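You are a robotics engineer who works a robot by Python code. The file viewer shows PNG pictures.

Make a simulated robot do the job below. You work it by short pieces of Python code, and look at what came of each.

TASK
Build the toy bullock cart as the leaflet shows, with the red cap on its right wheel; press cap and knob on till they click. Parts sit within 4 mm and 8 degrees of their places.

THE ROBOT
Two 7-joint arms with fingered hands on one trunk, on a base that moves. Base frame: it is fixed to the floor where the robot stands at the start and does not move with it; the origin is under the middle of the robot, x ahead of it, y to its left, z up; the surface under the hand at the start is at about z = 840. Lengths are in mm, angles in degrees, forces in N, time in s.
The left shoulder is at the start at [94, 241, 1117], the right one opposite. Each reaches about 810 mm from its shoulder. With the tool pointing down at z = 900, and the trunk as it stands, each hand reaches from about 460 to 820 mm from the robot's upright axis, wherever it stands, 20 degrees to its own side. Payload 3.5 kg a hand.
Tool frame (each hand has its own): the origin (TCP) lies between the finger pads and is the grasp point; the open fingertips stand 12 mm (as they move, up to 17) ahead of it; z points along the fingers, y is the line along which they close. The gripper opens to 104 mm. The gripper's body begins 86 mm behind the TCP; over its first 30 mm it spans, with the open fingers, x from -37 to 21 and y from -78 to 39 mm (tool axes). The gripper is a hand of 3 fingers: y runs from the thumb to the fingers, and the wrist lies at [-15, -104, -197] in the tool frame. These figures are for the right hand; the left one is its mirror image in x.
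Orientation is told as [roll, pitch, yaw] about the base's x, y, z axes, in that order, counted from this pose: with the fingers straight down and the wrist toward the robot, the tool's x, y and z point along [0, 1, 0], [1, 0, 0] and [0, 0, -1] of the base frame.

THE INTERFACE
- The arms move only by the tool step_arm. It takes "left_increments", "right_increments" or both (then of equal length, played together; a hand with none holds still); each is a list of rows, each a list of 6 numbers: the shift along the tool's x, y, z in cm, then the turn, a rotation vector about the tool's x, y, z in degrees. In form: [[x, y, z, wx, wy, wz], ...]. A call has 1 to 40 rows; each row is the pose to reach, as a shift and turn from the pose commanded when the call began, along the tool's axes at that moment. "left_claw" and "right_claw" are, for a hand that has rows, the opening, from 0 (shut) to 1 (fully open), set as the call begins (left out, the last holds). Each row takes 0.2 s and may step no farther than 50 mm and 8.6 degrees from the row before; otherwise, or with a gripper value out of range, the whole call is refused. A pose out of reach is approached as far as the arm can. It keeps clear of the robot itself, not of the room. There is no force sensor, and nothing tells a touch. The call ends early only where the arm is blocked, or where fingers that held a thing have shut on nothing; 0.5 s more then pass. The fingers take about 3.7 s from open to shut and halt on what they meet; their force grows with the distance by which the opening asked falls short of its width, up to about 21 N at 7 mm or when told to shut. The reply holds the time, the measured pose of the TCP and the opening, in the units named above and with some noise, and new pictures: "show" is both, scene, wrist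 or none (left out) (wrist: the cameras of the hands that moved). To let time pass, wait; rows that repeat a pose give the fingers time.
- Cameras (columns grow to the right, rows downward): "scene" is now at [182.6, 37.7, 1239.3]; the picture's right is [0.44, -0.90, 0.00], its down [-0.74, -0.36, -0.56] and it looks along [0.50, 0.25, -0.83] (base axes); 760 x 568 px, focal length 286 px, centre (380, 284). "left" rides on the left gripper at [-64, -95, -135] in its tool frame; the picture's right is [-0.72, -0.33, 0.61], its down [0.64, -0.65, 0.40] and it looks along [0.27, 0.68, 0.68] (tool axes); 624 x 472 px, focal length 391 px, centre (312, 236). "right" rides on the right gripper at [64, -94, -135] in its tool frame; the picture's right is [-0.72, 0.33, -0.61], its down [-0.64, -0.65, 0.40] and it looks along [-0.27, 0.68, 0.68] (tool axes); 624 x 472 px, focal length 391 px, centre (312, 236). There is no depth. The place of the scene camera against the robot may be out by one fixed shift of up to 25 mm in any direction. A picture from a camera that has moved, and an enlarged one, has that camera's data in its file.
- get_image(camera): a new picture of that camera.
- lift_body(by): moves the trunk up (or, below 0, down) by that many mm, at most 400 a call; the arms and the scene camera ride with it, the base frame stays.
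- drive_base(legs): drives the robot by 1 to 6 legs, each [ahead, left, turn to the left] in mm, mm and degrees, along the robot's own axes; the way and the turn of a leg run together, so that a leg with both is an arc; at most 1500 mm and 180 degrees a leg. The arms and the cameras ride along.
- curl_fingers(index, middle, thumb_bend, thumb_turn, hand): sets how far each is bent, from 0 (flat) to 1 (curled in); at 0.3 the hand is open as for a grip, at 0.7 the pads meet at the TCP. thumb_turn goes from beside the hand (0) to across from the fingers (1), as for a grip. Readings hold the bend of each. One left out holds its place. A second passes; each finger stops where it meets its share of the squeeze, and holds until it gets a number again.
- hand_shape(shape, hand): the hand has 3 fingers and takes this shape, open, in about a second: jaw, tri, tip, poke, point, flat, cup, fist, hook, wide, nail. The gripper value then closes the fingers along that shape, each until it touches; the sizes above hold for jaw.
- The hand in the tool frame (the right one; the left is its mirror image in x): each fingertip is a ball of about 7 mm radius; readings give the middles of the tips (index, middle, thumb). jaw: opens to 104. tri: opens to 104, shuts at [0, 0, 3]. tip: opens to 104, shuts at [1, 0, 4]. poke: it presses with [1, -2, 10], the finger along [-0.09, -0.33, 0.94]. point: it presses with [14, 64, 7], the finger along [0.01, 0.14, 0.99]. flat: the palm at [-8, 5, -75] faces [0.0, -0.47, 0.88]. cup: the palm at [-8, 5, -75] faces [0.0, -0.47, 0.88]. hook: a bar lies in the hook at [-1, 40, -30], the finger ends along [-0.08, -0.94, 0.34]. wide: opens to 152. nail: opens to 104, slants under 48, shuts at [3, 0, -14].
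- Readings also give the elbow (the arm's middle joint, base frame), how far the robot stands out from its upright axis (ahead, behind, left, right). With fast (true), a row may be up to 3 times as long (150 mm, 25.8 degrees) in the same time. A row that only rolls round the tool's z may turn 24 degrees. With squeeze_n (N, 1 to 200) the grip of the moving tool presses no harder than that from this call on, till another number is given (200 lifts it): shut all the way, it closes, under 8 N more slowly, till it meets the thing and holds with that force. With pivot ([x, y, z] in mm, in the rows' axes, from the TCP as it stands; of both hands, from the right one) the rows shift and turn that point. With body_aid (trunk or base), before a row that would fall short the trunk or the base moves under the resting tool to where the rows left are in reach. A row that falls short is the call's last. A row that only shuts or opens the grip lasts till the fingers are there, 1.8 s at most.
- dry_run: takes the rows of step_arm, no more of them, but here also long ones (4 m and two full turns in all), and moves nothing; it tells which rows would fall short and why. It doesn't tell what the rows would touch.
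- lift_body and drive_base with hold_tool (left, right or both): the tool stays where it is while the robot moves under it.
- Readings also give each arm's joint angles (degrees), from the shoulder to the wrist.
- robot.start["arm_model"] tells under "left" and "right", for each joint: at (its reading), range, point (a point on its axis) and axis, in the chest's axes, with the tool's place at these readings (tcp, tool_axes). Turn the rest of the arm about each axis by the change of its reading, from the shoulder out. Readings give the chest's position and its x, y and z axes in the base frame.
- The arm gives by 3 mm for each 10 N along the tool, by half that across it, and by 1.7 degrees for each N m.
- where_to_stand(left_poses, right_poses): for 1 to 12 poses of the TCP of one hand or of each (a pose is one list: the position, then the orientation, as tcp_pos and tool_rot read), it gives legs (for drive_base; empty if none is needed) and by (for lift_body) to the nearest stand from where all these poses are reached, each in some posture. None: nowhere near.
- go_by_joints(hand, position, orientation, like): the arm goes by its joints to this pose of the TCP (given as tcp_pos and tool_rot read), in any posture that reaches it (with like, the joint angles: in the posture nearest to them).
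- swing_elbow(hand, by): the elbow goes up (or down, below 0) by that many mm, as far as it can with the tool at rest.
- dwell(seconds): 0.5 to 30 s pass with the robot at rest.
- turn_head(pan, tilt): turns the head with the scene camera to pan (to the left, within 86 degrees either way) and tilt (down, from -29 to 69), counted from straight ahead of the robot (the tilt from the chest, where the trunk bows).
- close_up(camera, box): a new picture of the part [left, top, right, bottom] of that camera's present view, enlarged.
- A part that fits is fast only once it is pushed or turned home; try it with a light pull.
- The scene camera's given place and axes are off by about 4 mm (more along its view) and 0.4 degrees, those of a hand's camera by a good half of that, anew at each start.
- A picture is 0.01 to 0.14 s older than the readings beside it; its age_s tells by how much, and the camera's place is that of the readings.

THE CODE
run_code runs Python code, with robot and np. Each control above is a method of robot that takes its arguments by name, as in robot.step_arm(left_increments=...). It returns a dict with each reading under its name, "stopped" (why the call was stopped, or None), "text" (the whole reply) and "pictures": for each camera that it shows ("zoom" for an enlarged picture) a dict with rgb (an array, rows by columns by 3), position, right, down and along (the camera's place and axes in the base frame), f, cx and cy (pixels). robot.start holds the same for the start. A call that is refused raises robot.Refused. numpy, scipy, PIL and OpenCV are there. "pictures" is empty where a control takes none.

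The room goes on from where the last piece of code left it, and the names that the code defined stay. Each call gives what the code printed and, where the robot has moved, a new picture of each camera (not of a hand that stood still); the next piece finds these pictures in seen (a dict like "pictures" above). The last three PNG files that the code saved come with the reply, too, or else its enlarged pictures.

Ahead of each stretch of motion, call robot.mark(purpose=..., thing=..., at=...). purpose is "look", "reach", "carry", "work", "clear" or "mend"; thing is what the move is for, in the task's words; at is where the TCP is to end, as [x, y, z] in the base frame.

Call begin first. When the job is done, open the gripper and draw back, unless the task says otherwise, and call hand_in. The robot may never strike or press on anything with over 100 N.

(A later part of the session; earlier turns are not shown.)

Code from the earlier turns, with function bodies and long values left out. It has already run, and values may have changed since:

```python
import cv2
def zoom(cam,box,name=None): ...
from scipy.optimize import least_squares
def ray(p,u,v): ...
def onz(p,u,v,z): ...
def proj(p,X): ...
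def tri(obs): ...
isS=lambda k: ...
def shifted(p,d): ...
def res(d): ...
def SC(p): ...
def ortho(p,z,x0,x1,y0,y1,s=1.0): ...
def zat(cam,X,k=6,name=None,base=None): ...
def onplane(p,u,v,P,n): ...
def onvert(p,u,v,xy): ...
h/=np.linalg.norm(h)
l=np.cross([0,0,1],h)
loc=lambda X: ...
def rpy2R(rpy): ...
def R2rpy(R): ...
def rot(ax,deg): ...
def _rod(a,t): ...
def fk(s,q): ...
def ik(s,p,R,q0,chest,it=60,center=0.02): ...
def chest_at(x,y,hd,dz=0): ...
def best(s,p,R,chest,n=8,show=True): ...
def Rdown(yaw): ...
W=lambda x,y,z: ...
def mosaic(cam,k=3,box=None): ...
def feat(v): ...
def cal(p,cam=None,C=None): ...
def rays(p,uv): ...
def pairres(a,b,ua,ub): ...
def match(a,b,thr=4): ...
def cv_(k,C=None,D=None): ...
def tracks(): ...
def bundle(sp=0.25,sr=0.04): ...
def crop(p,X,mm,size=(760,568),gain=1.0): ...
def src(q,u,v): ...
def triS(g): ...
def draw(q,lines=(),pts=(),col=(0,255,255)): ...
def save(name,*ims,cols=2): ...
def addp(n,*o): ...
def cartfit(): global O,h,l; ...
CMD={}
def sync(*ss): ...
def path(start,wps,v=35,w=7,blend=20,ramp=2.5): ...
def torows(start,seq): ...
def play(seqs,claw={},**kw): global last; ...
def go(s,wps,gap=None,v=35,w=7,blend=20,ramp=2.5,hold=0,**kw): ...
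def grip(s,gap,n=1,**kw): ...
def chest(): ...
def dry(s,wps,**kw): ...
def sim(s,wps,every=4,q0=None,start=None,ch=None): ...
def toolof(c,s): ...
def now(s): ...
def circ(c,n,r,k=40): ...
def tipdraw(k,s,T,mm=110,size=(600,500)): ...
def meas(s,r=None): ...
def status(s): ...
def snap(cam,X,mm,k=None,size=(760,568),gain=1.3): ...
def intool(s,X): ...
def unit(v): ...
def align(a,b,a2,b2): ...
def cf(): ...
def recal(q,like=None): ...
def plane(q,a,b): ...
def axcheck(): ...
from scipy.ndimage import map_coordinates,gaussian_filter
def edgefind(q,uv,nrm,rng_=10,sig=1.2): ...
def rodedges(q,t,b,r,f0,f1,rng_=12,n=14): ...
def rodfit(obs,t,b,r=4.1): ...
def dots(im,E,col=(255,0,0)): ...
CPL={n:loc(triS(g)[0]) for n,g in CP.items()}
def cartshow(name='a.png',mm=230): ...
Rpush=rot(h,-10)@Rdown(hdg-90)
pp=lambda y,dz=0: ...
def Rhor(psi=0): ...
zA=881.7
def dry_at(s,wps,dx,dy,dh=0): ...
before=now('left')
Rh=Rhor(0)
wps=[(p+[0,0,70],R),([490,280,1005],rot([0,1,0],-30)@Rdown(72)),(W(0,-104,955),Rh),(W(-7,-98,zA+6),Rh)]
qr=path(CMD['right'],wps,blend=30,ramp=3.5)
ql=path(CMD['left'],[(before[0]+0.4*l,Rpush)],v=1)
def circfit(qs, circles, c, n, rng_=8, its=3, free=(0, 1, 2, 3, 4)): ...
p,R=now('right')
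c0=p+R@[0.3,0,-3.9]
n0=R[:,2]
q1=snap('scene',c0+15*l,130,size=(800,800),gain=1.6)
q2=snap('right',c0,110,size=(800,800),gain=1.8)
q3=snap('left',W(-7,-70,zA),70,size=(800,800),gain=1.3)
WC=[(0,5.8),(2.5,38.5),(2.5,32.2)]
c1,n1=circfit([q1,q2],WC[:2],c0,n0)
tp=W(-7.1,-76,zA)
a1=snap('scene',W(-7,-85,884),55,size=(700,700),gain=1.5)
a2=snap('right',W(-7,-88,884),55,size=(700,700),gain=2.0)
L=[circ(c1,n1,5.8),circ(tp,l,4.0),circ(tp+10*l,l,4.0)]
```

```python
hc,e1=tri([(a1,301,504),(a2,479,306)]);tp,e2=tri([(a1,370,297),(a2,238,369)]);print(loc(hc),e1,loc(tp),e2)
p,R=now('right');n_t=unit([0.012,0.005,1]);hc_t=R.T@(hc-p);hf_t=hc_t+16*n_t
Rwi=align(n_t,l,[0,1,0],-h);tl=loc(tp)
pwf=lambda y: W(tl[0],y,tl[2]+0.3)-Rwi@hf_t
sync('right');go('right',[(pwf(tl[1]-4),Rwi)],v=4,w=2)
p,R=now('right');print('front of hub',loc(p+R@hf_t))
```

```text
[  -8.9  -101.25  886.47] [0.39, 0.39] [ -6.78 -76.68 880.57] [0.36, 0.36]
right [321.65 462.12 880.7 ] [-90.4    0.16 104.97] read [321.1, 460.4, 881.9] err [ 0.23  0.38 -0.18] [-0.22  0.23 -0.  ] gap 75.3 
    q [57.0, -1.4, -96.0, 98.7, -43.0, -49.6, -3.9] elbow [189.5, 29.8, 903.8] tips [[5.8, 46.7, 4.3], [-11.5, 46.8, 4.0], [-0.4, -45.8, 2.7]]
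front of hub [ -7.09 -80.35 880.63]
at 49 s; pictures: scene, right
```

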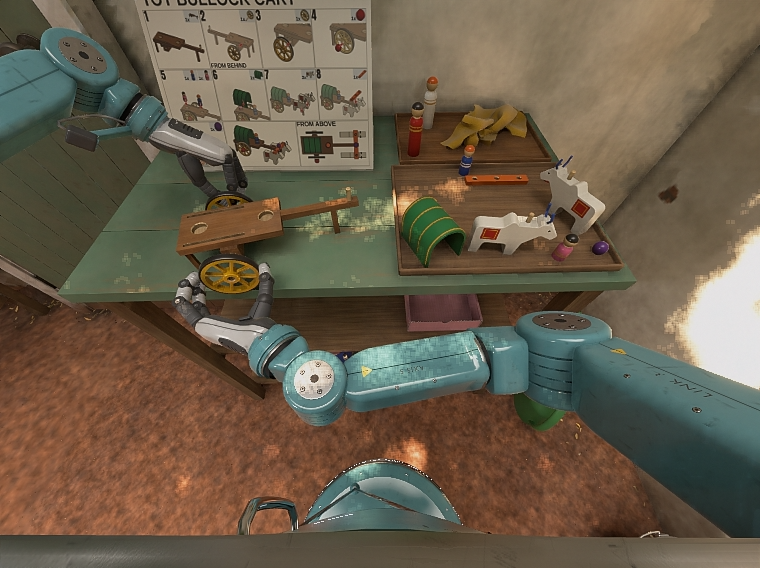

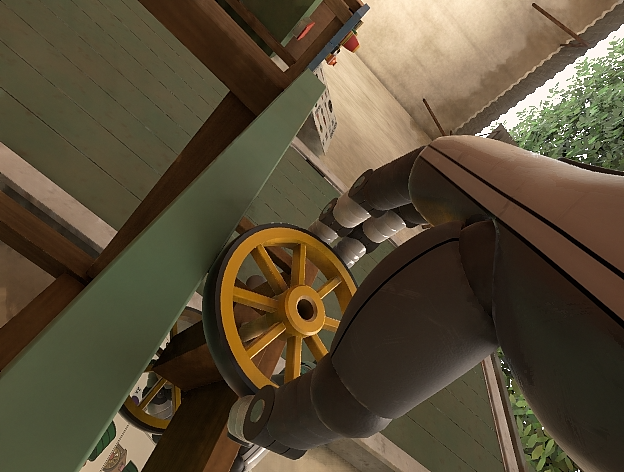

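```python
def whcheck(show=True):
    p,R=now('right');c0=p+R@hc_t
    q1=snap('scene',c0+15*l,130,size=(800,800),gain=1.4);q2=snap('right',c0,120,size=(800,800),gain=1.5)
    c1,n1=circfit([q2],WC[:2],c0,R@n_t);print('right only',loc(c1),np.degrees([n1@h,n1[2]]),intool('right',c1),R.T@n1*100)
    c2,n2=circfit([q1],WC[:2],c0,R@n_t);print('scene only',loc(c2),np.degrees([n2@h,n2[2]]))
    c1,n1=circfit([q1,q2],WC[:2],c0,R@n_t);print(loc(c1),np.degrees([n1@h,n1[2]]),intool('right',c1),R.T@n1*100)
    L=[circ(c1+o*n1,n1,r) for o,r in WC[:2]+[(8,41.8)]]+[circ(tp,l,4.0)]
    save('a.png',draw(q1,L),draw(q2,L));return c1,n1
c1,n1=whcheck()
```

```text
circ res 0.104
right only [ -5.34 -98.15 880.55] [ 1.41 -1.22] [ 0.11 -1.52 -6.29] [ 2.84 -1.95 99.94]
circ res 0.057
scene only [  -5.48 -101.22  885.82] [ 1.32 -0.61]
circ res 0.235
[ -6.63 -97.28 881.06] [-0.63 -0.92] [-0.41 -0.23 -5.42] [ 2.3   1.6  99.96]
at 49 s; pictures: a.png
```

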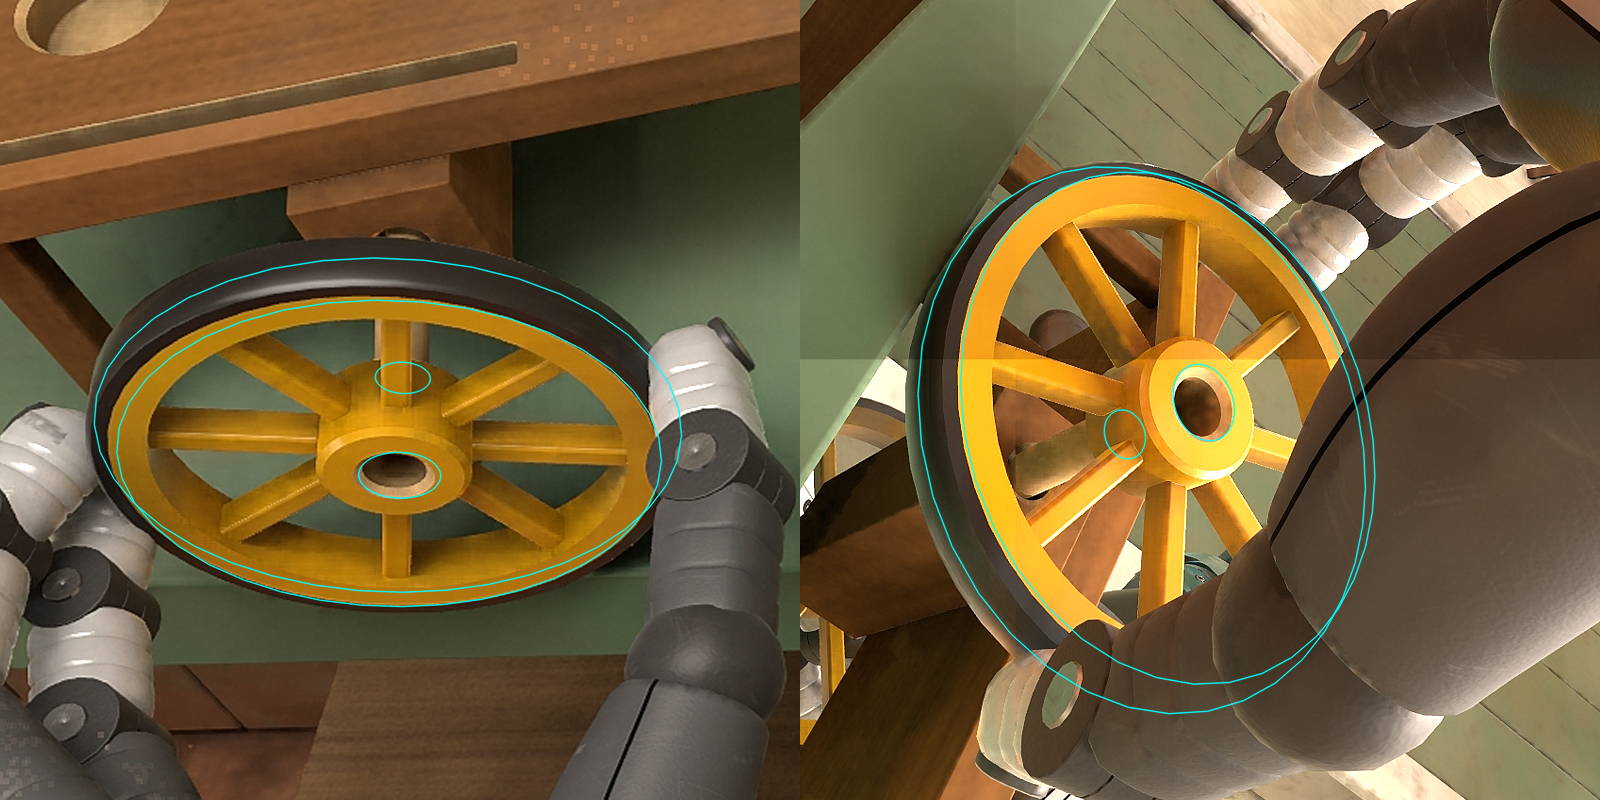

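```python
robot.mark(purpose='work',thing='right wheel',at=[float(a) for a in pwf(-48.5)])
WC[1]=(2.5,38.9)
n_t=unit([0.022,0.0,1]);hc_t=np.array([-0.3,0.1,-5.2]);hf_t=hc_t+16*n_t;Rwi=align(n_t,l,[0,1,0],-h)
pwf=lambda y: W(-6.8,y,881.8)-Rwi@hf_t
sync('right');go('right',[(pwf(-79.5),Rwi),(pwf(-63),Rwi)],v=4,w=2,blend=1)
c1,n1=whcheck()
```

```text
right [338.36 466.41 882.18] [-91.59   0.08 105.37] read [338.7, 463.5, 882.9] err [-0.75 -0.33  0.57] [ 0.01 -0.34  0.12] gap 76.6 
    q [57.9, -1.6, -94.8, 95.2, -44.5, -46.0, -1.7] elbow [192.4, 31.7, 905.3] tips [[5.8, 46.7, 4.3], [-10.8, 45.9, 3.8], [0.0, -46.9, 2.9]]
circ res 0.144
right only [ -6.62 -78.81 882.65] [-0.92  0.17] [-0.59  0.05 -4.19] [ 2.47  1.4  99.96]
circ res 0.066
scene only [ -5.45 -79.79 882.85] [ 0.49 -0.59]
circ res 0.101
[ -5.83 -79.25 882.29] [ 0.68 -0.82] [-0.23 -0.74 -4.65] [ 4.21 -1.4  99.9 ]
at 51 s; pictures: scene, right, a.png
```

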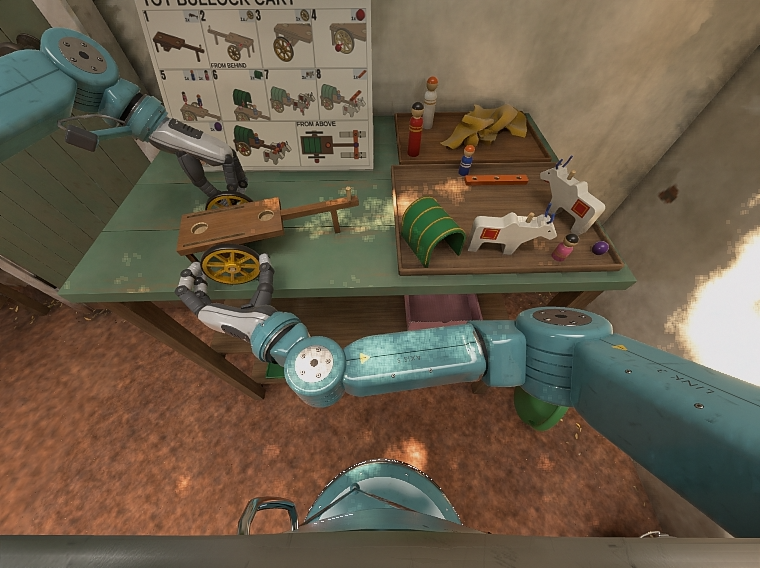

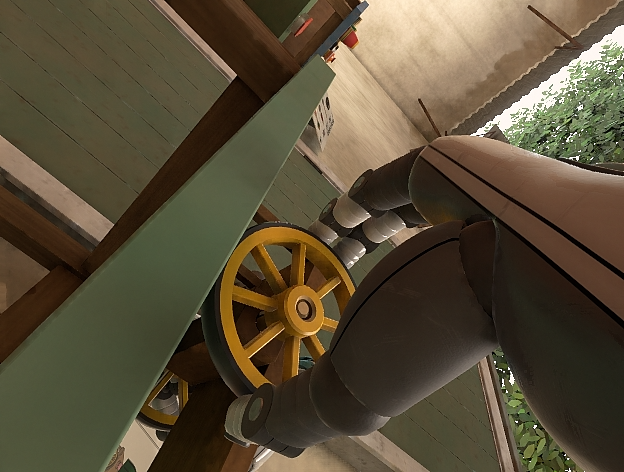

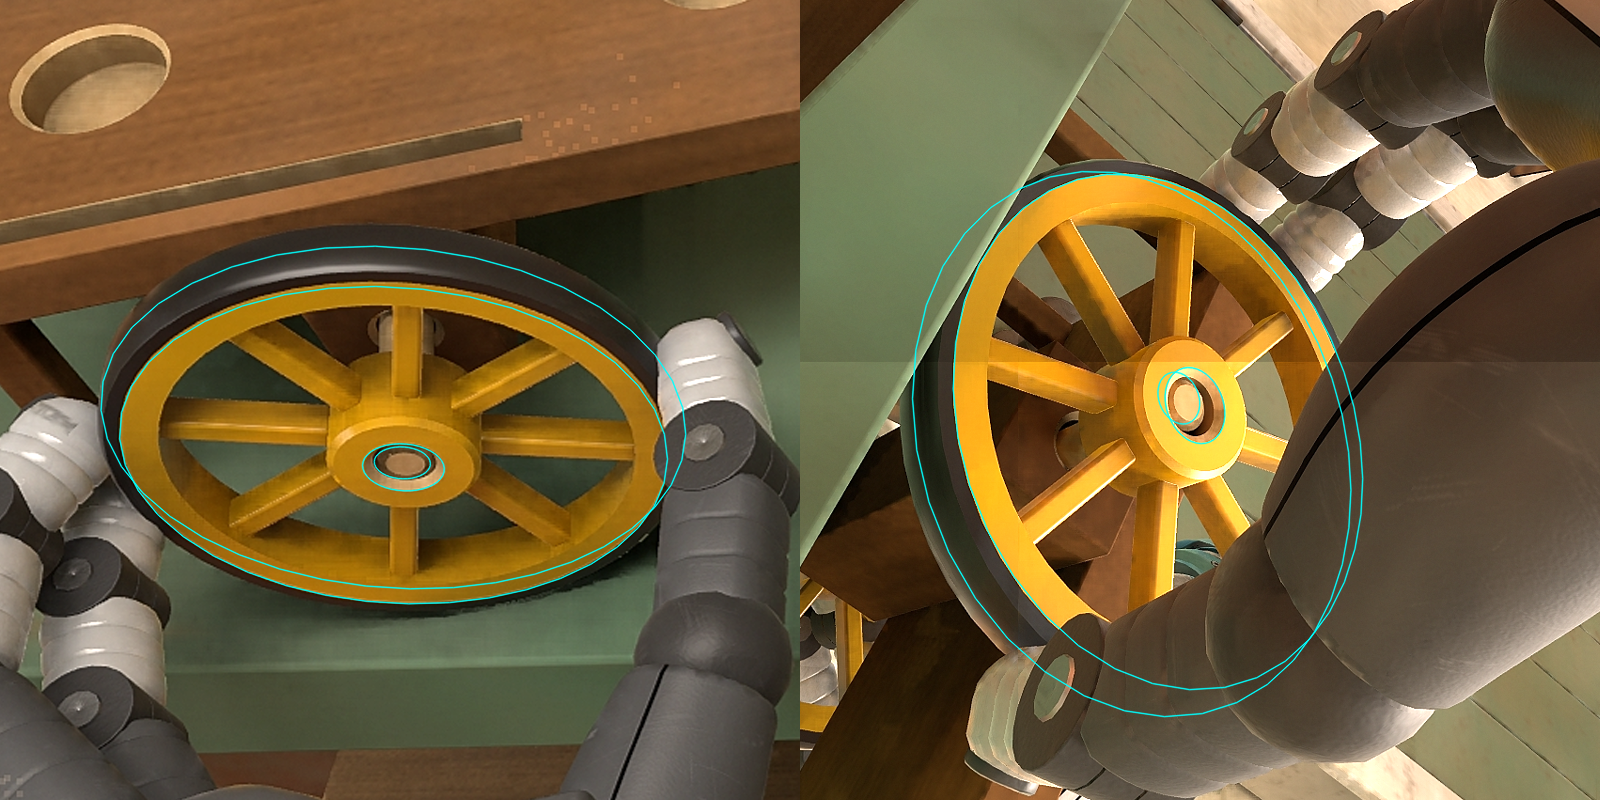

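```python
sync('right');go('right',[(pwf(-49)+[0,0,-0.2]-0.4*h,Rwi)],v=5,w=2)
c1,n1=whcheck()
q3=snap('left',W(-7,-30,900),150,size=(800,800),gain=1.3);save('b.png',draw(q3,[],[W(*v) for v in CPL.values()]))
```

```text
right [351.08 469.96 881.68] [-91.19  -0.12 104.96] read [351.8, 469.4, 879.8] err [-1.43 -0.85  0.27] [ 0.1   0.1  -0.29] gap 76.7 
    q [55.8, -2.5, -91.2, 92.5, -44.4, -42.6, -3.7] elbow [186.9, 36.0, 900.6] tips [[5.8, 46.7, 4.3], [-10.8, 45.9, 3.8], [-1.1, -47.1, 2.8]]
circ res 0.156
right only [ -6.19 -66.66 883.29] [ 0.7  -2.99] [-1.72 -0.49 -5.22] [ 7.28 -0.72 99.73]
circ res 0.213
scene only [ -7.65 -64.42 879.69] [-1.35  0.67]
circ res 0.133
[ -6.39 -66.55 883.27] [ 0.12 -4.49] [-1.69 -0.29 -5.11] [ 9.91  0.28 99.51]
at 52 s; pictures: scene, right, a.png, b.png
```

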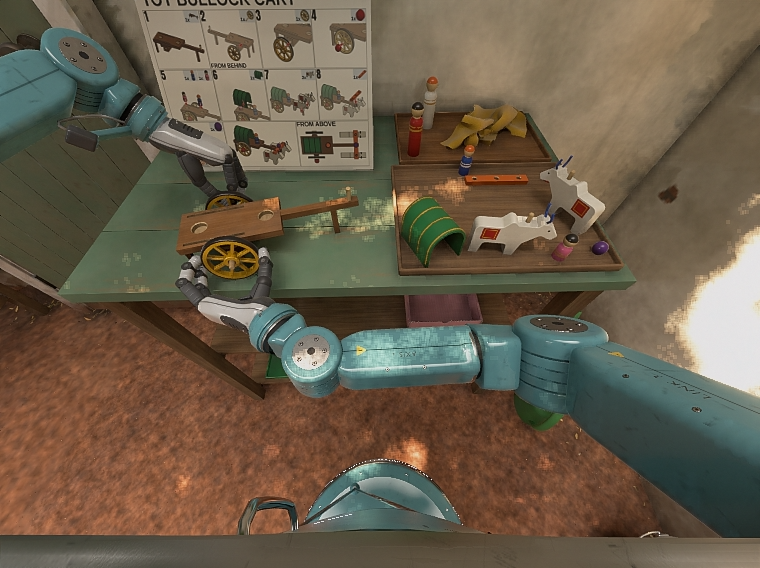

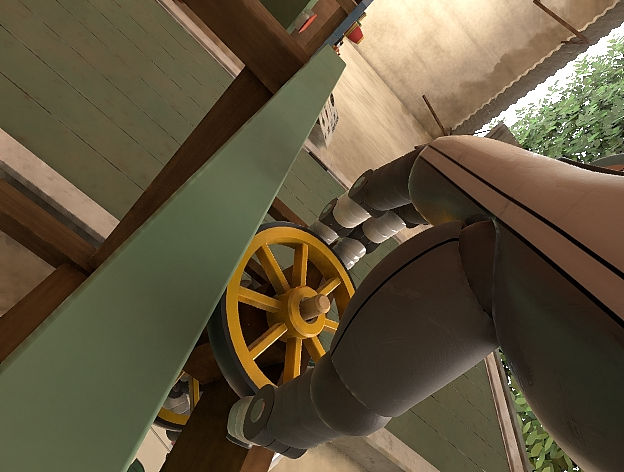

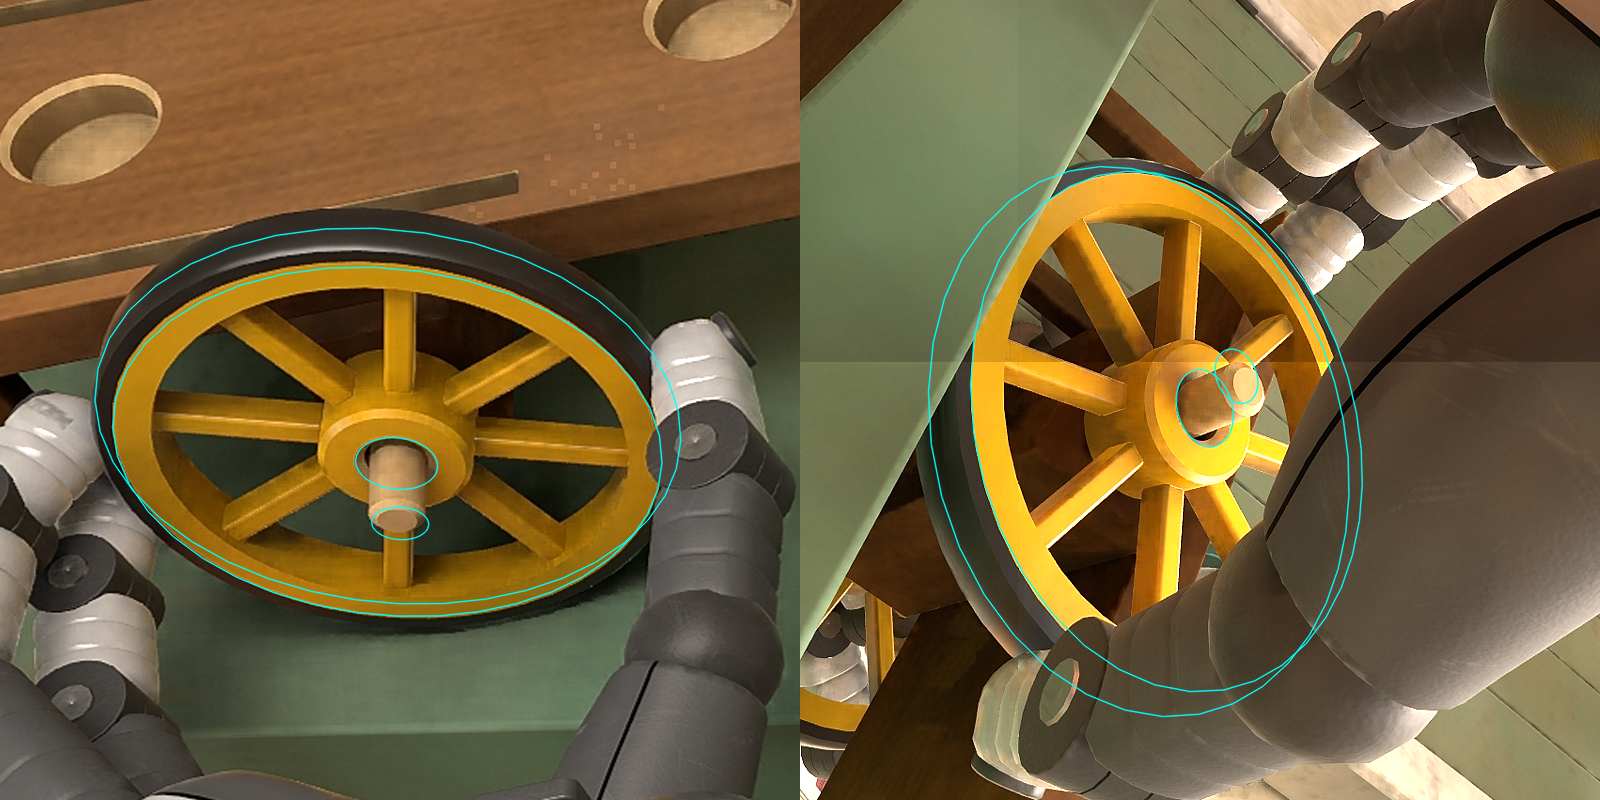

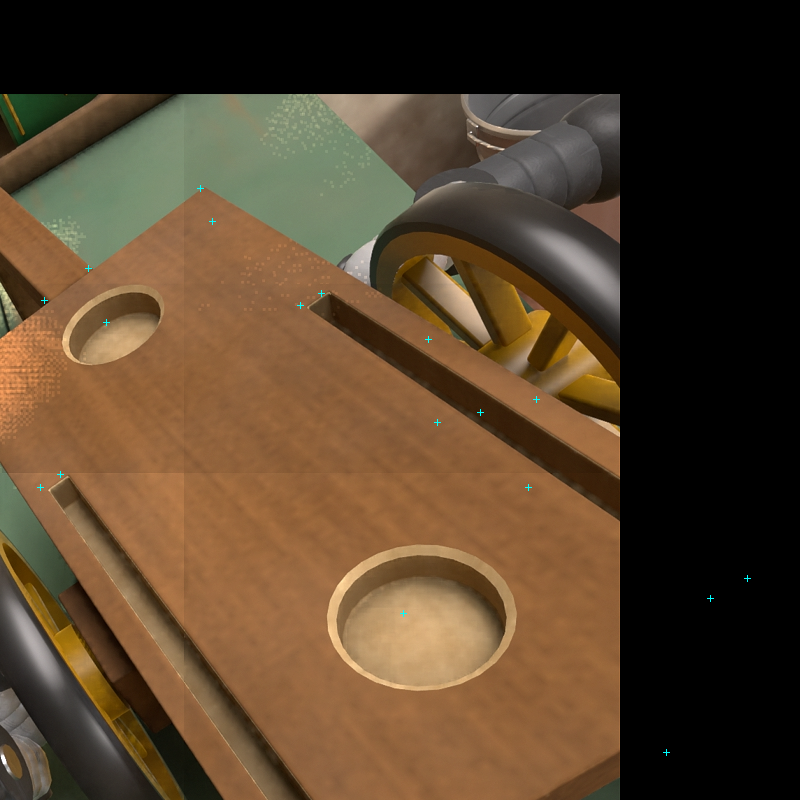

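```python
sync('right');p,R=CMD['right']
Rq=rot(h,3.0);print((Rq@n1)[2]*57.3)
go('right',[(c1+Rq@(p-c1)+2.2*l+[0,0,0.4],Rq@R)],v=1.5,w=1.5)
c1,n1=whcheck()
```

```text
-1.499366386936665
right [353.42 469.47 880.94] [-94.34  -0.18 105.02] read [354.1, 469.4, 882.2] err [ 0.14 -1.09 -1.42] [ 0.09 -0.14  0.05] gap 77.1 
    q [54.6, -2.5, -91.0, 90.6, -50.9, -40.8, -0.7] elbow [182.9, 38.0, 894.8] tips [[5.8, 46.7, 4.3], [-10.8, 45.9, 3.8], [0.6, -46.7, 3.5]]
circ res 0.128
right only [ -5.99 -62.78 881.83] [-1.53  1.86] [-1.16  0.41 -3.43] [ 4.34  3.08 99.86]
circ res 0.142
scene only [ -7.31 -59.7  875.92] [-0.98  1.66]
circ res 0.151
[ -5.28 -63.91 881.18] [-0.88  1.34] [-0.6 -0.3 -4.6] [ 5.24  1.95 99.84]
at 53 s; pictures: scene, right, a.png
```

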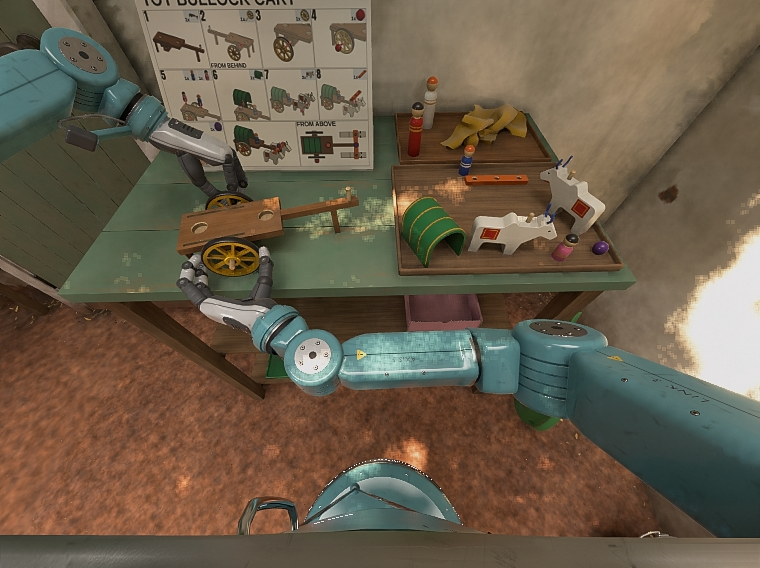

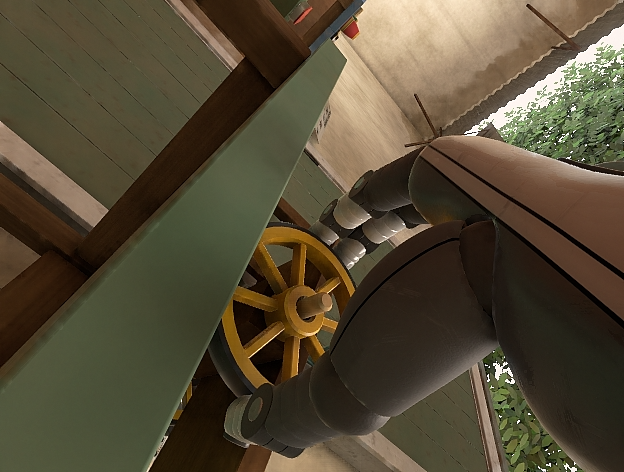

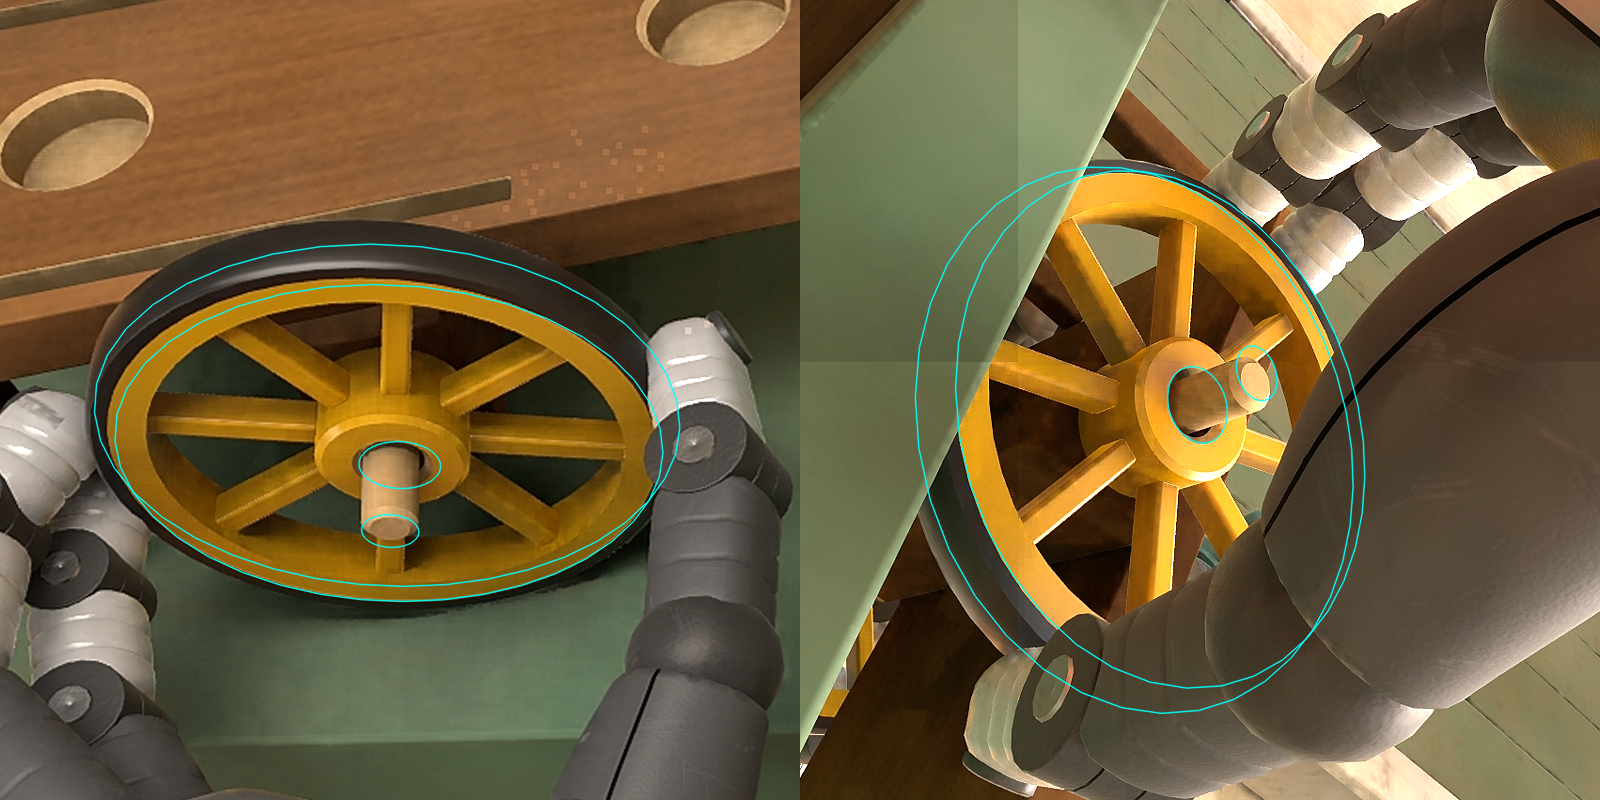

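```python
qs=[crop(k,[596,-114,857],40,(450,450),1.4) for k in('r0','l2','l3','r1')]
save('a.png',*qs)
qk=[crop(k,[399,-132,857],40,(450,450),1.4) for k in('s0','l2','l3','s4')]
save('b.png',*qk)
# leaflet panels seen square-on
def leaf(key,y0,y1,z0,z1,s=6):
    co=np.array([641.5,0,0.49]);p=cv_(key);L_=np.hypot(1,co[2])
    ys=np.arange(y1,y0,-1/s);zs=np.arange(z1,z0,-1/s/L_);Y,Zz=np.meshgrid(ys,zs)
    uv=(proj(p,np.stack([co[0]+co[2]*(Zz.ravel()-840),Y.ravel(),Zz.ravel()],1))-0.5).astype(np.float32)
    return np.clip(cv2.remap(p['rgb'],uv[:,0].reshape(Y.shape),uv[:,1].reshape(Y.shape),cv2.INTER_CUBIC)*1.7,0,255).astype(np.uint8)
save('c.png',leaf('s1',262,440,842,940,7))
```

```text
at 53 s; pictures: a.png, b.png, c.png
```

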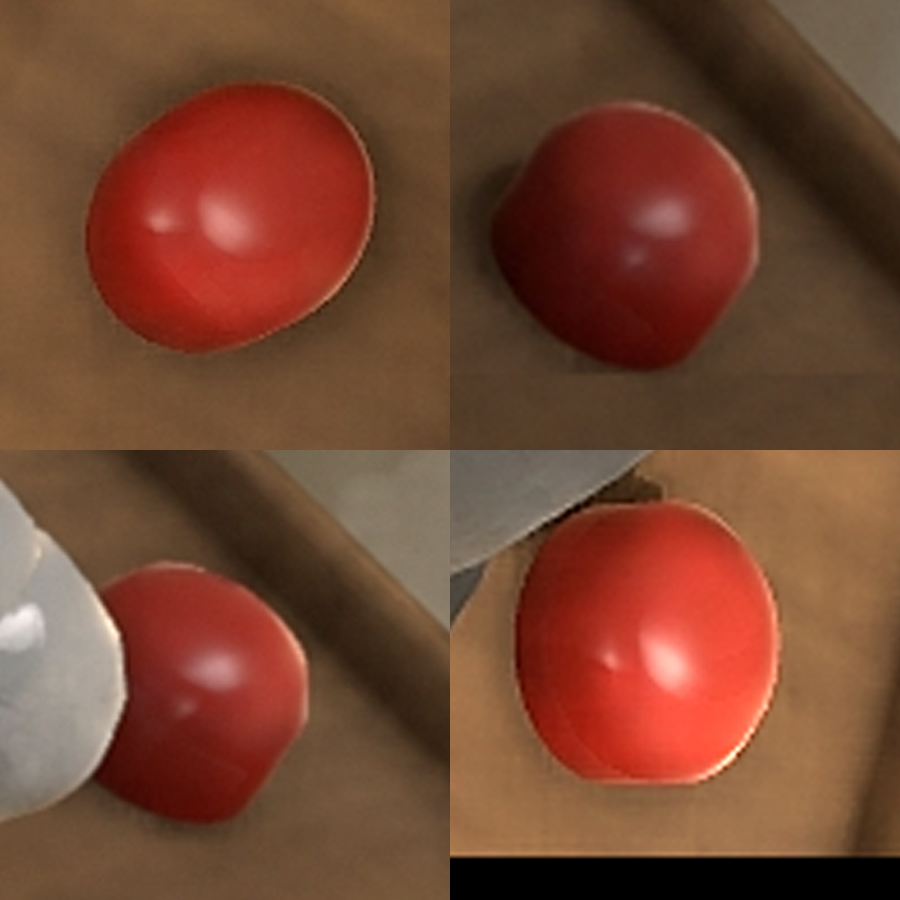

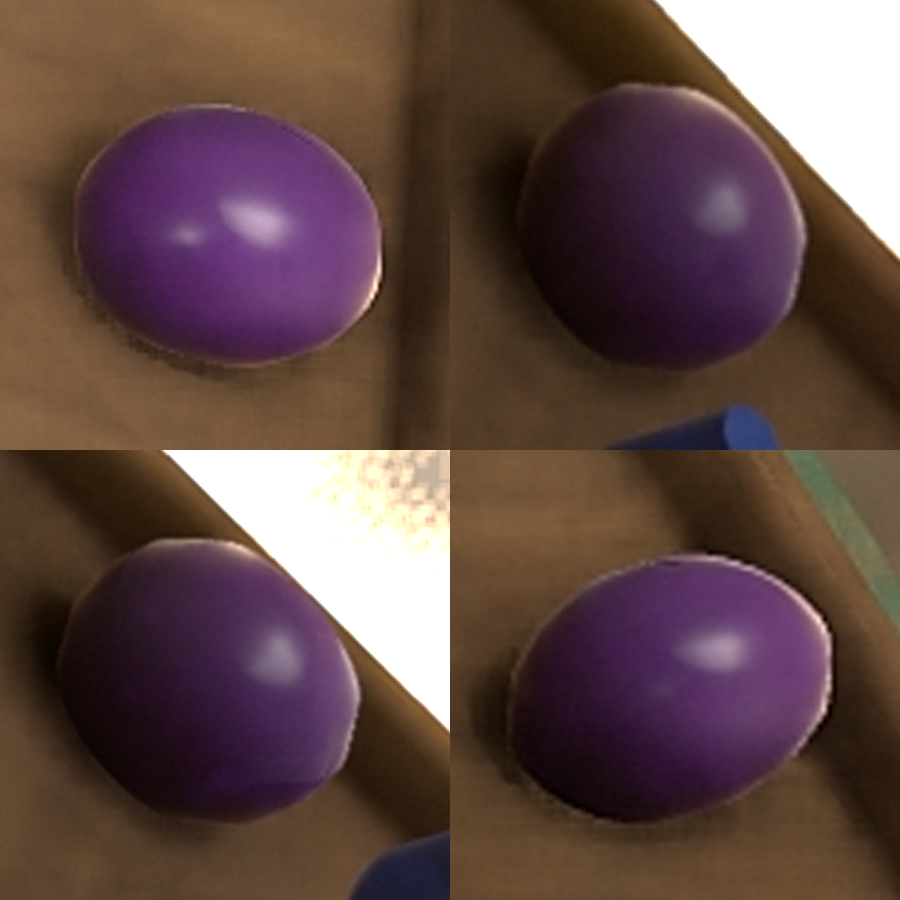

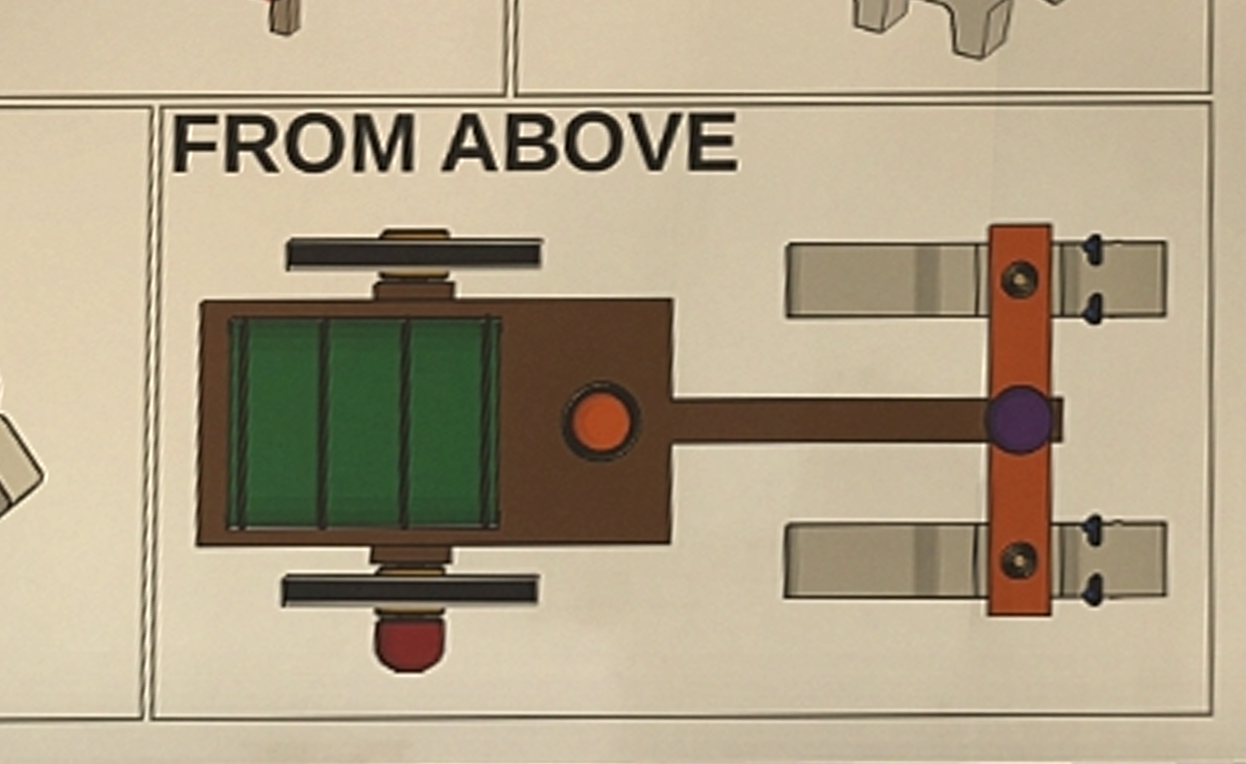

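```python
from scipy.spatial import ConvexHull
def revpts(c,n,prof,k=48):
    return np.vstack([circ(c+z*unit(n),n,r,k+1)[:-1] for z,r in prof])
def hull(q,P):
    uv=proj(q,P);return uv[ConvexHull(uv).vertices]
def colmask(q,kind):
    I=gaussian_filter(q['rgb'].astype(float),(1.5,1.5,0))+1;r,g,b=I[...,0],I[...,1],I[...,2]
    m={'red':(g<0.48*r)&(b>0.72*g)&(b<0.6*r),'purple':(b>1.25*g)&(r>1.15*g)}[kind]
    n,lab,st_,_=cv2.connectedComponentsWithStats(m.astype(np.uint8));return lab==1+st_[1:,4].argmax()
def support(uv,ang): return (uv@np.stack([np.cos(ang),np.sin(ang)])).max(0)
ANG=np.radians(np.arange(0,360,5))
def revfit(qs,kind,prof,c,n,freeprof=False,freen=False,prior=None):
    S=[support(np.argwhere(colmask(q,kind))[:,::-1]+0.5,ANG) for q in qs];prof=np.array(prof,float);n=unit(n);e1=unit(np.cross(n,[.3,.8,.5]));e2=np.cross(n,e1)
    def un(x):
        pr=prof.copy()
        if freeprof: pr[:,1]+=x[5:5+len(pr)];pr[:,0]*=1+x[-1]/20
        return c+x[:3],unit(n+freen*(x[3]*e1+x[4]*e2)/10),pr
    def f(x):
        C_,N,pr=un(x);P=revpts(C_,N,pr)
        return np.r_[np.concatenate([(support(proj(q,P),ANG)-s)*np.linalg.norm(C_-q['position'])/q['f'] for q,s in zip(qs,S)]),x[3:]*0.1]
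    x=np.zeros(5+freeprof*(len(prof)+1))
    for fs in(1,0.15): s=least_squares(f,x,loss='cauchy',f_scale=fs);x=s.x
    print('rev res',np.median(abs(s.fun)).round(3));return un(x)
def drawrev(q,c,n,prof,im=None):
    im=(q['rgb'] if im is None else im).copy();cv2.polylines(im,[((hull(q,revpts(c,n,prof))-0.5)*16).astype(np.int32)],True,(0,255,255),1,cv2.LINE_AA,4);return im
capc,_,CAPP=revfit(qs[:2]+qs[3:],'red',[(0,10),(1,11),(8,11),(11,10.2),(14,8.3),(17,4.5),(17.5,2)],np.array([596,-114,846.]),[0,0,1],True);print(capc,CAPP)
knc,_,KNP=revfit(qk,'purple',[(0,6.5),(3,8.5),(7,10.4),(11,11),(15,10),(18,7.8),(21,4)],np.array([399,-132,846.]),[0,0,1],True);print(knc,KNP)
save('a.png',*[drawrev(q,capc,[0,0,1],CAPP) for q in qs],*[drawrev(q,knc,[0,0,1],KNP) for q in qk],cols=4)
```

```text
rev res 0.726
[ 597.52 -114.41  852.63] [[ 0.    6.69]
 [ 0.61  4.53]
 [ 4.88  8.44]
 [ 6.71  7.42]
 [ 8.54  6.42]
 [10.37  4.03]
 [10.67  2.  ]]
rev res 0.219
[ 399.14 -132.92  845.94] [[ 0.    7.1 ]
 [ 2.68  8.66]
 [ 6.25 10.09]
 [ 9.83 10.61]
 [13.4   9.87]
 [16.08  8.27]
 [18.76  5.54]]
at 53 s; pictures: a.png
```

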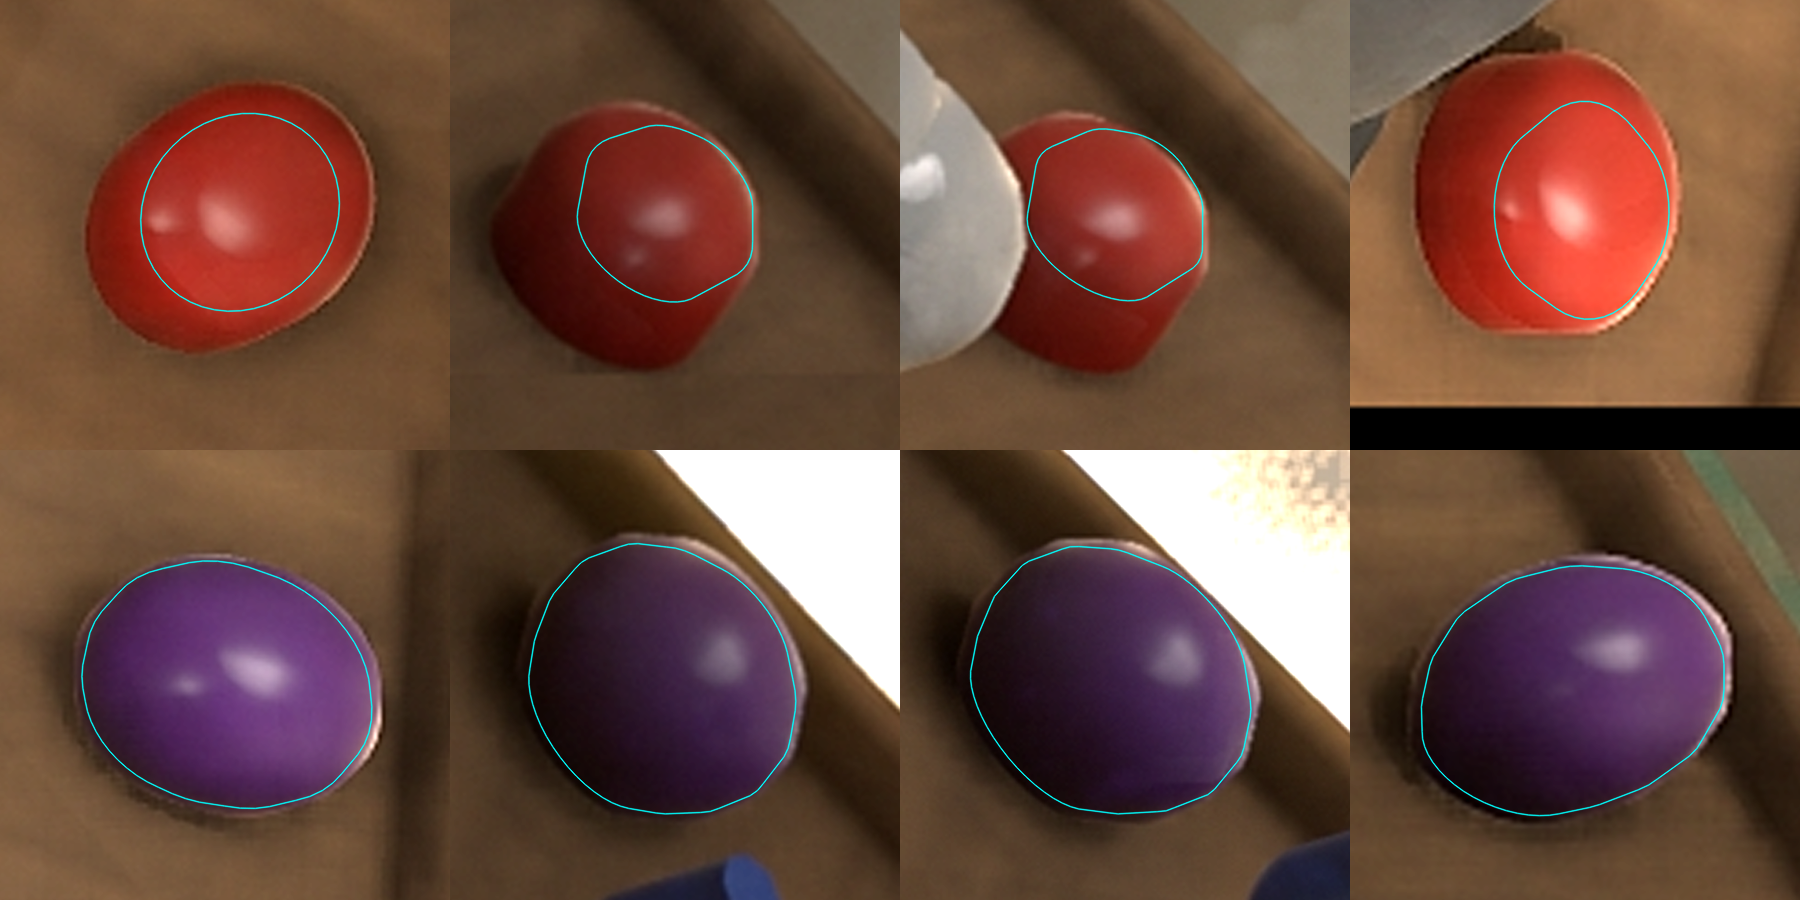

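```python
def hullsamples(H_,n=70):
    Hc=np.vstack([H_,H_[:1]]);s=np.r_[0,np.cumsum(np.linalg.norm(np.diff(Hc,axis=0),axis=1))];t=np.linspace(0,s[-1],n,endpoint=False)
    P=np.stack([np.interp(t,s,Hc[:,j]) for j in(0,1)],1);tg=np.roll(P,-1,0)-np.roll(P,1,0);tg/=np.linalg.norm(tg,axis=1,keepdims=True);N=tg[:,::-1]*[1,-1]
    if ((P-P.mean(0))*N).sum()<0:N=-N
    return P,N
def iscol(q,uv,kind):
    I=np.stack([map_coordinates(q['sm'][:,:,c],[uv[:,1]-.5,uv[:,0]-.5],order=1) for c in range(3)],1)**2+1;r,g,b=I.T
    return {'red':(g<0.46*r),'purple':(b>1.1*g)&(r>1.1*g),'pink':(g<0.62*r)&(b>0.95*g),'blue':(b>1.2*r),'any':r>0}[kind]
def revfit2(qs,kind,prof,c,n,freeprof=False,freen=False,mm=(2.5,1.2,0.7),pri=0.1,pc=0.0):
    prof=np.array(prof,float);n=unit(n);c=np.array(c,float);e1=unit(np.cross(n,[.3,.8,.5]));e2=np.cross(n,e1)
    def un(x):
        pr=prof.copy()
        if freeprof: pr[:,1]+=x[5:5+len(pr)];pr[:,0]*=1+x[-1]/20
        return c+x[:3],unit(n+freen*(x[3]*e1+x[4]*e2)/10),pr
    x=np.zeros(5+freeprof*(len(prof)+1))
    for m_ in mm:
        C_,N,pr=un(x);E=[]
        for q in qs:
            k=q['f']/((C_-q['position'])@q['along']);P,Nn=hullsamples(hull(q,revpts(C_,N,pr)));e,g=edgefind(q,P,Nn,m_*k)
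            ok=iscol(q,e-Nn*0.9*k,kind)&(g>0.25*np.median(g))
            if kind!='any': ok&=~iscol(q,e+Nn*0.7*k,kind)
            E.append((q,k,e[ok]))
        def f(x):
            C_,N,pr=un(x);P=revpts(C_,N,pr);o=[]
            for q,k,e in E:
                eq=ConvexHull(proj(q,P)).equations;o+=list((e@eq[:,:2].T+eq[:,2]).max(1)/k)
            return np.r_[o,x[3:]*pri,x[:3]*pc]
        s=least_squares(f,x,loss='cauchy',f_scale=m_/5,diff_step=None);x=s.x
    print('rev res',np.median(abs(s.fun)).round(3),[len(e) for _,_,e in E])
    for q,k,e in E:q['E']=e
    return un(x)
capc,_,CAPP=revfit2(qs,'red',[(0,10),(1,11),(8,11),(11,10.2),(14,8.3),(17,4.5),(17.5,2)],[596,-114.3,845.6],[0,0,1],True);print(capc,CAPP)
knc,_,KNP=revfit2(qk,'purple',KNP*[1.04,1.04],knc,[0,0,1],True);print(knc,KNP)
save('a.png',*[drawrev(q,capc,[0,0,1],CAPP) for q in qs],*[drawrev(q,knc,[0,0,1],KNP) for q in qk],cols=4)
```

```text
rev res 0.167 [70, 62, 46, 67]
[ 599.49 -115.38  844.57] [[ 0.    9.59]
 [ 1.1  10.95]
 [ 8.82 10.96]
 [12.13  9.8 ]
 [15.43  7.17]
 [18.74  1.51]
 [19.29  0.56]]
rev res 0.101 [68, 34, 40, 63]
[ 399.26 -133.1   844.96] [[ 0.    7.33]
 [ 2.68  8.96]
 [ 6.26 10.49]
 [ 9.84 10.8 ]
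 [13.42 10.71]
 [16.11  9.53]
 [18.79  7.99]]
at 53 s; pictures: a.png
```

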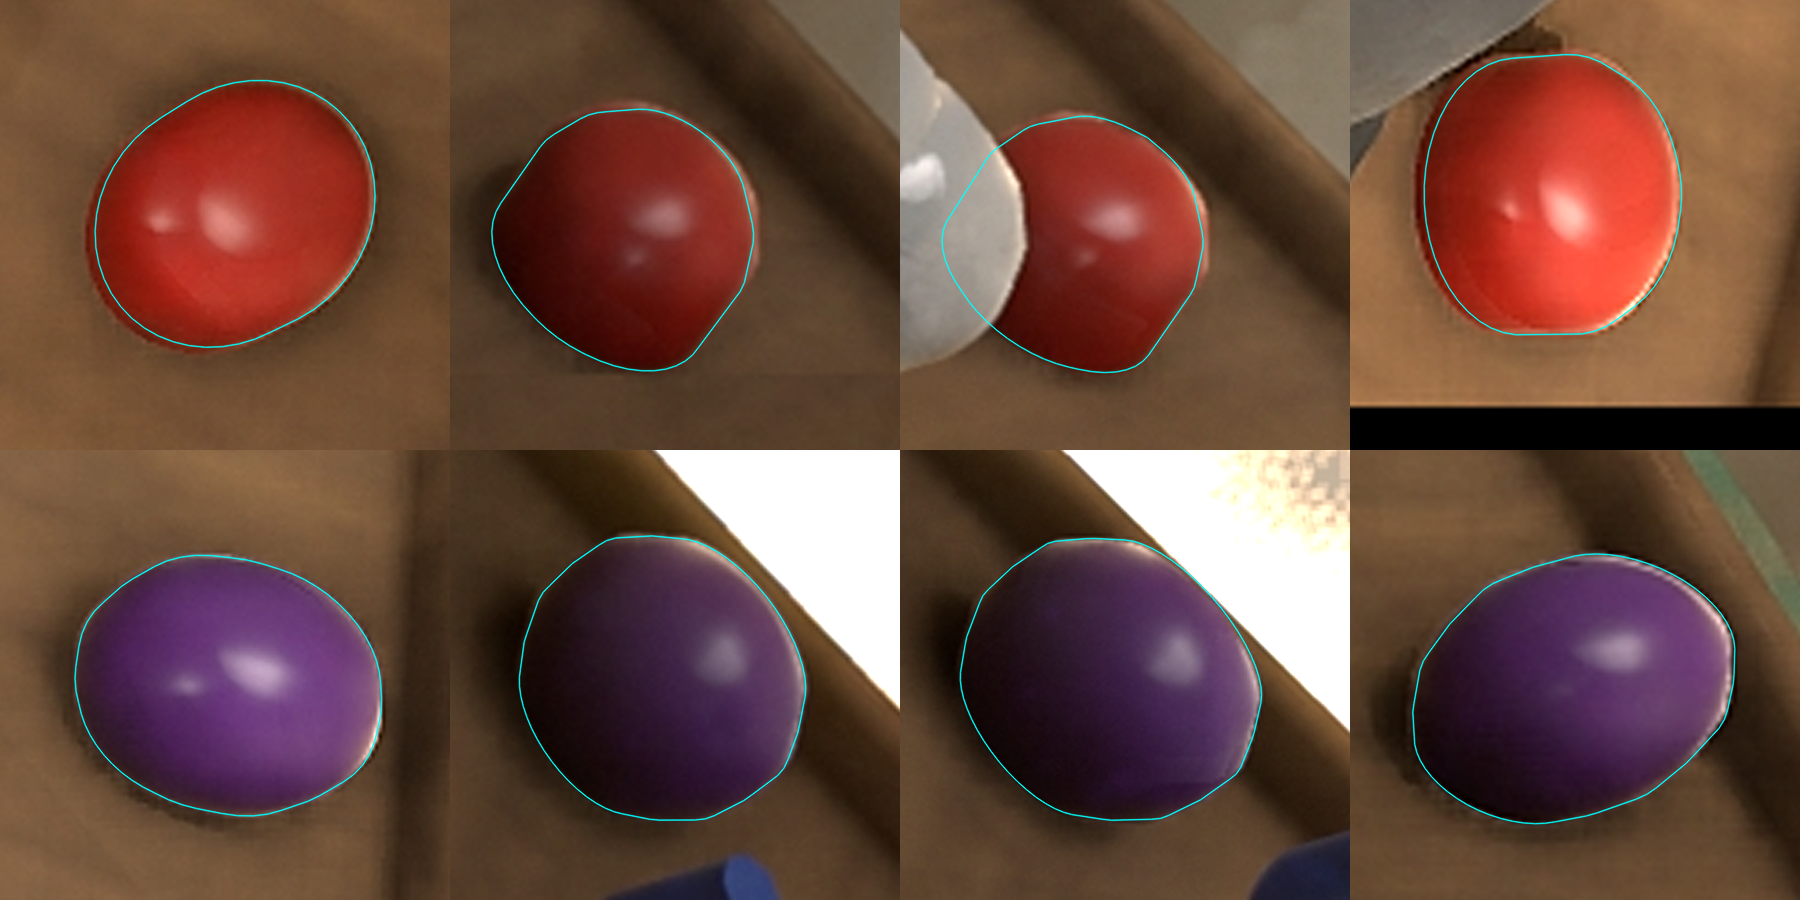

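```python
Rc=Rdown(28);pcap=np.array([598.8,-115.1,857.5])+2.3*Rc[:,0]+0.8*Rc[:,1]
sync('right');p,R=CMD['right']
w1=[(p-30*l,R),(W(-5,-104,915),Rh)]
w2=[(W(5,-95,965),Rh),([490,250,1020],rot([0,1,0],-30)@Rdown(72)),(pcap+[-8,10,135],Rc),(pcap+[0,0,28],Rc)]
dry('right',w1+w2+[(pcap,Rc)],blend=30)
```

```text
30 rows: every row is in reach
right fingertips at the last pose, as now bent (base frame): [[638.0, -86.0, 856.0], [645.0, -102.0, 856.0], [558.0, -136.0, 857.0]]
at 53 s; pictures: scene
```

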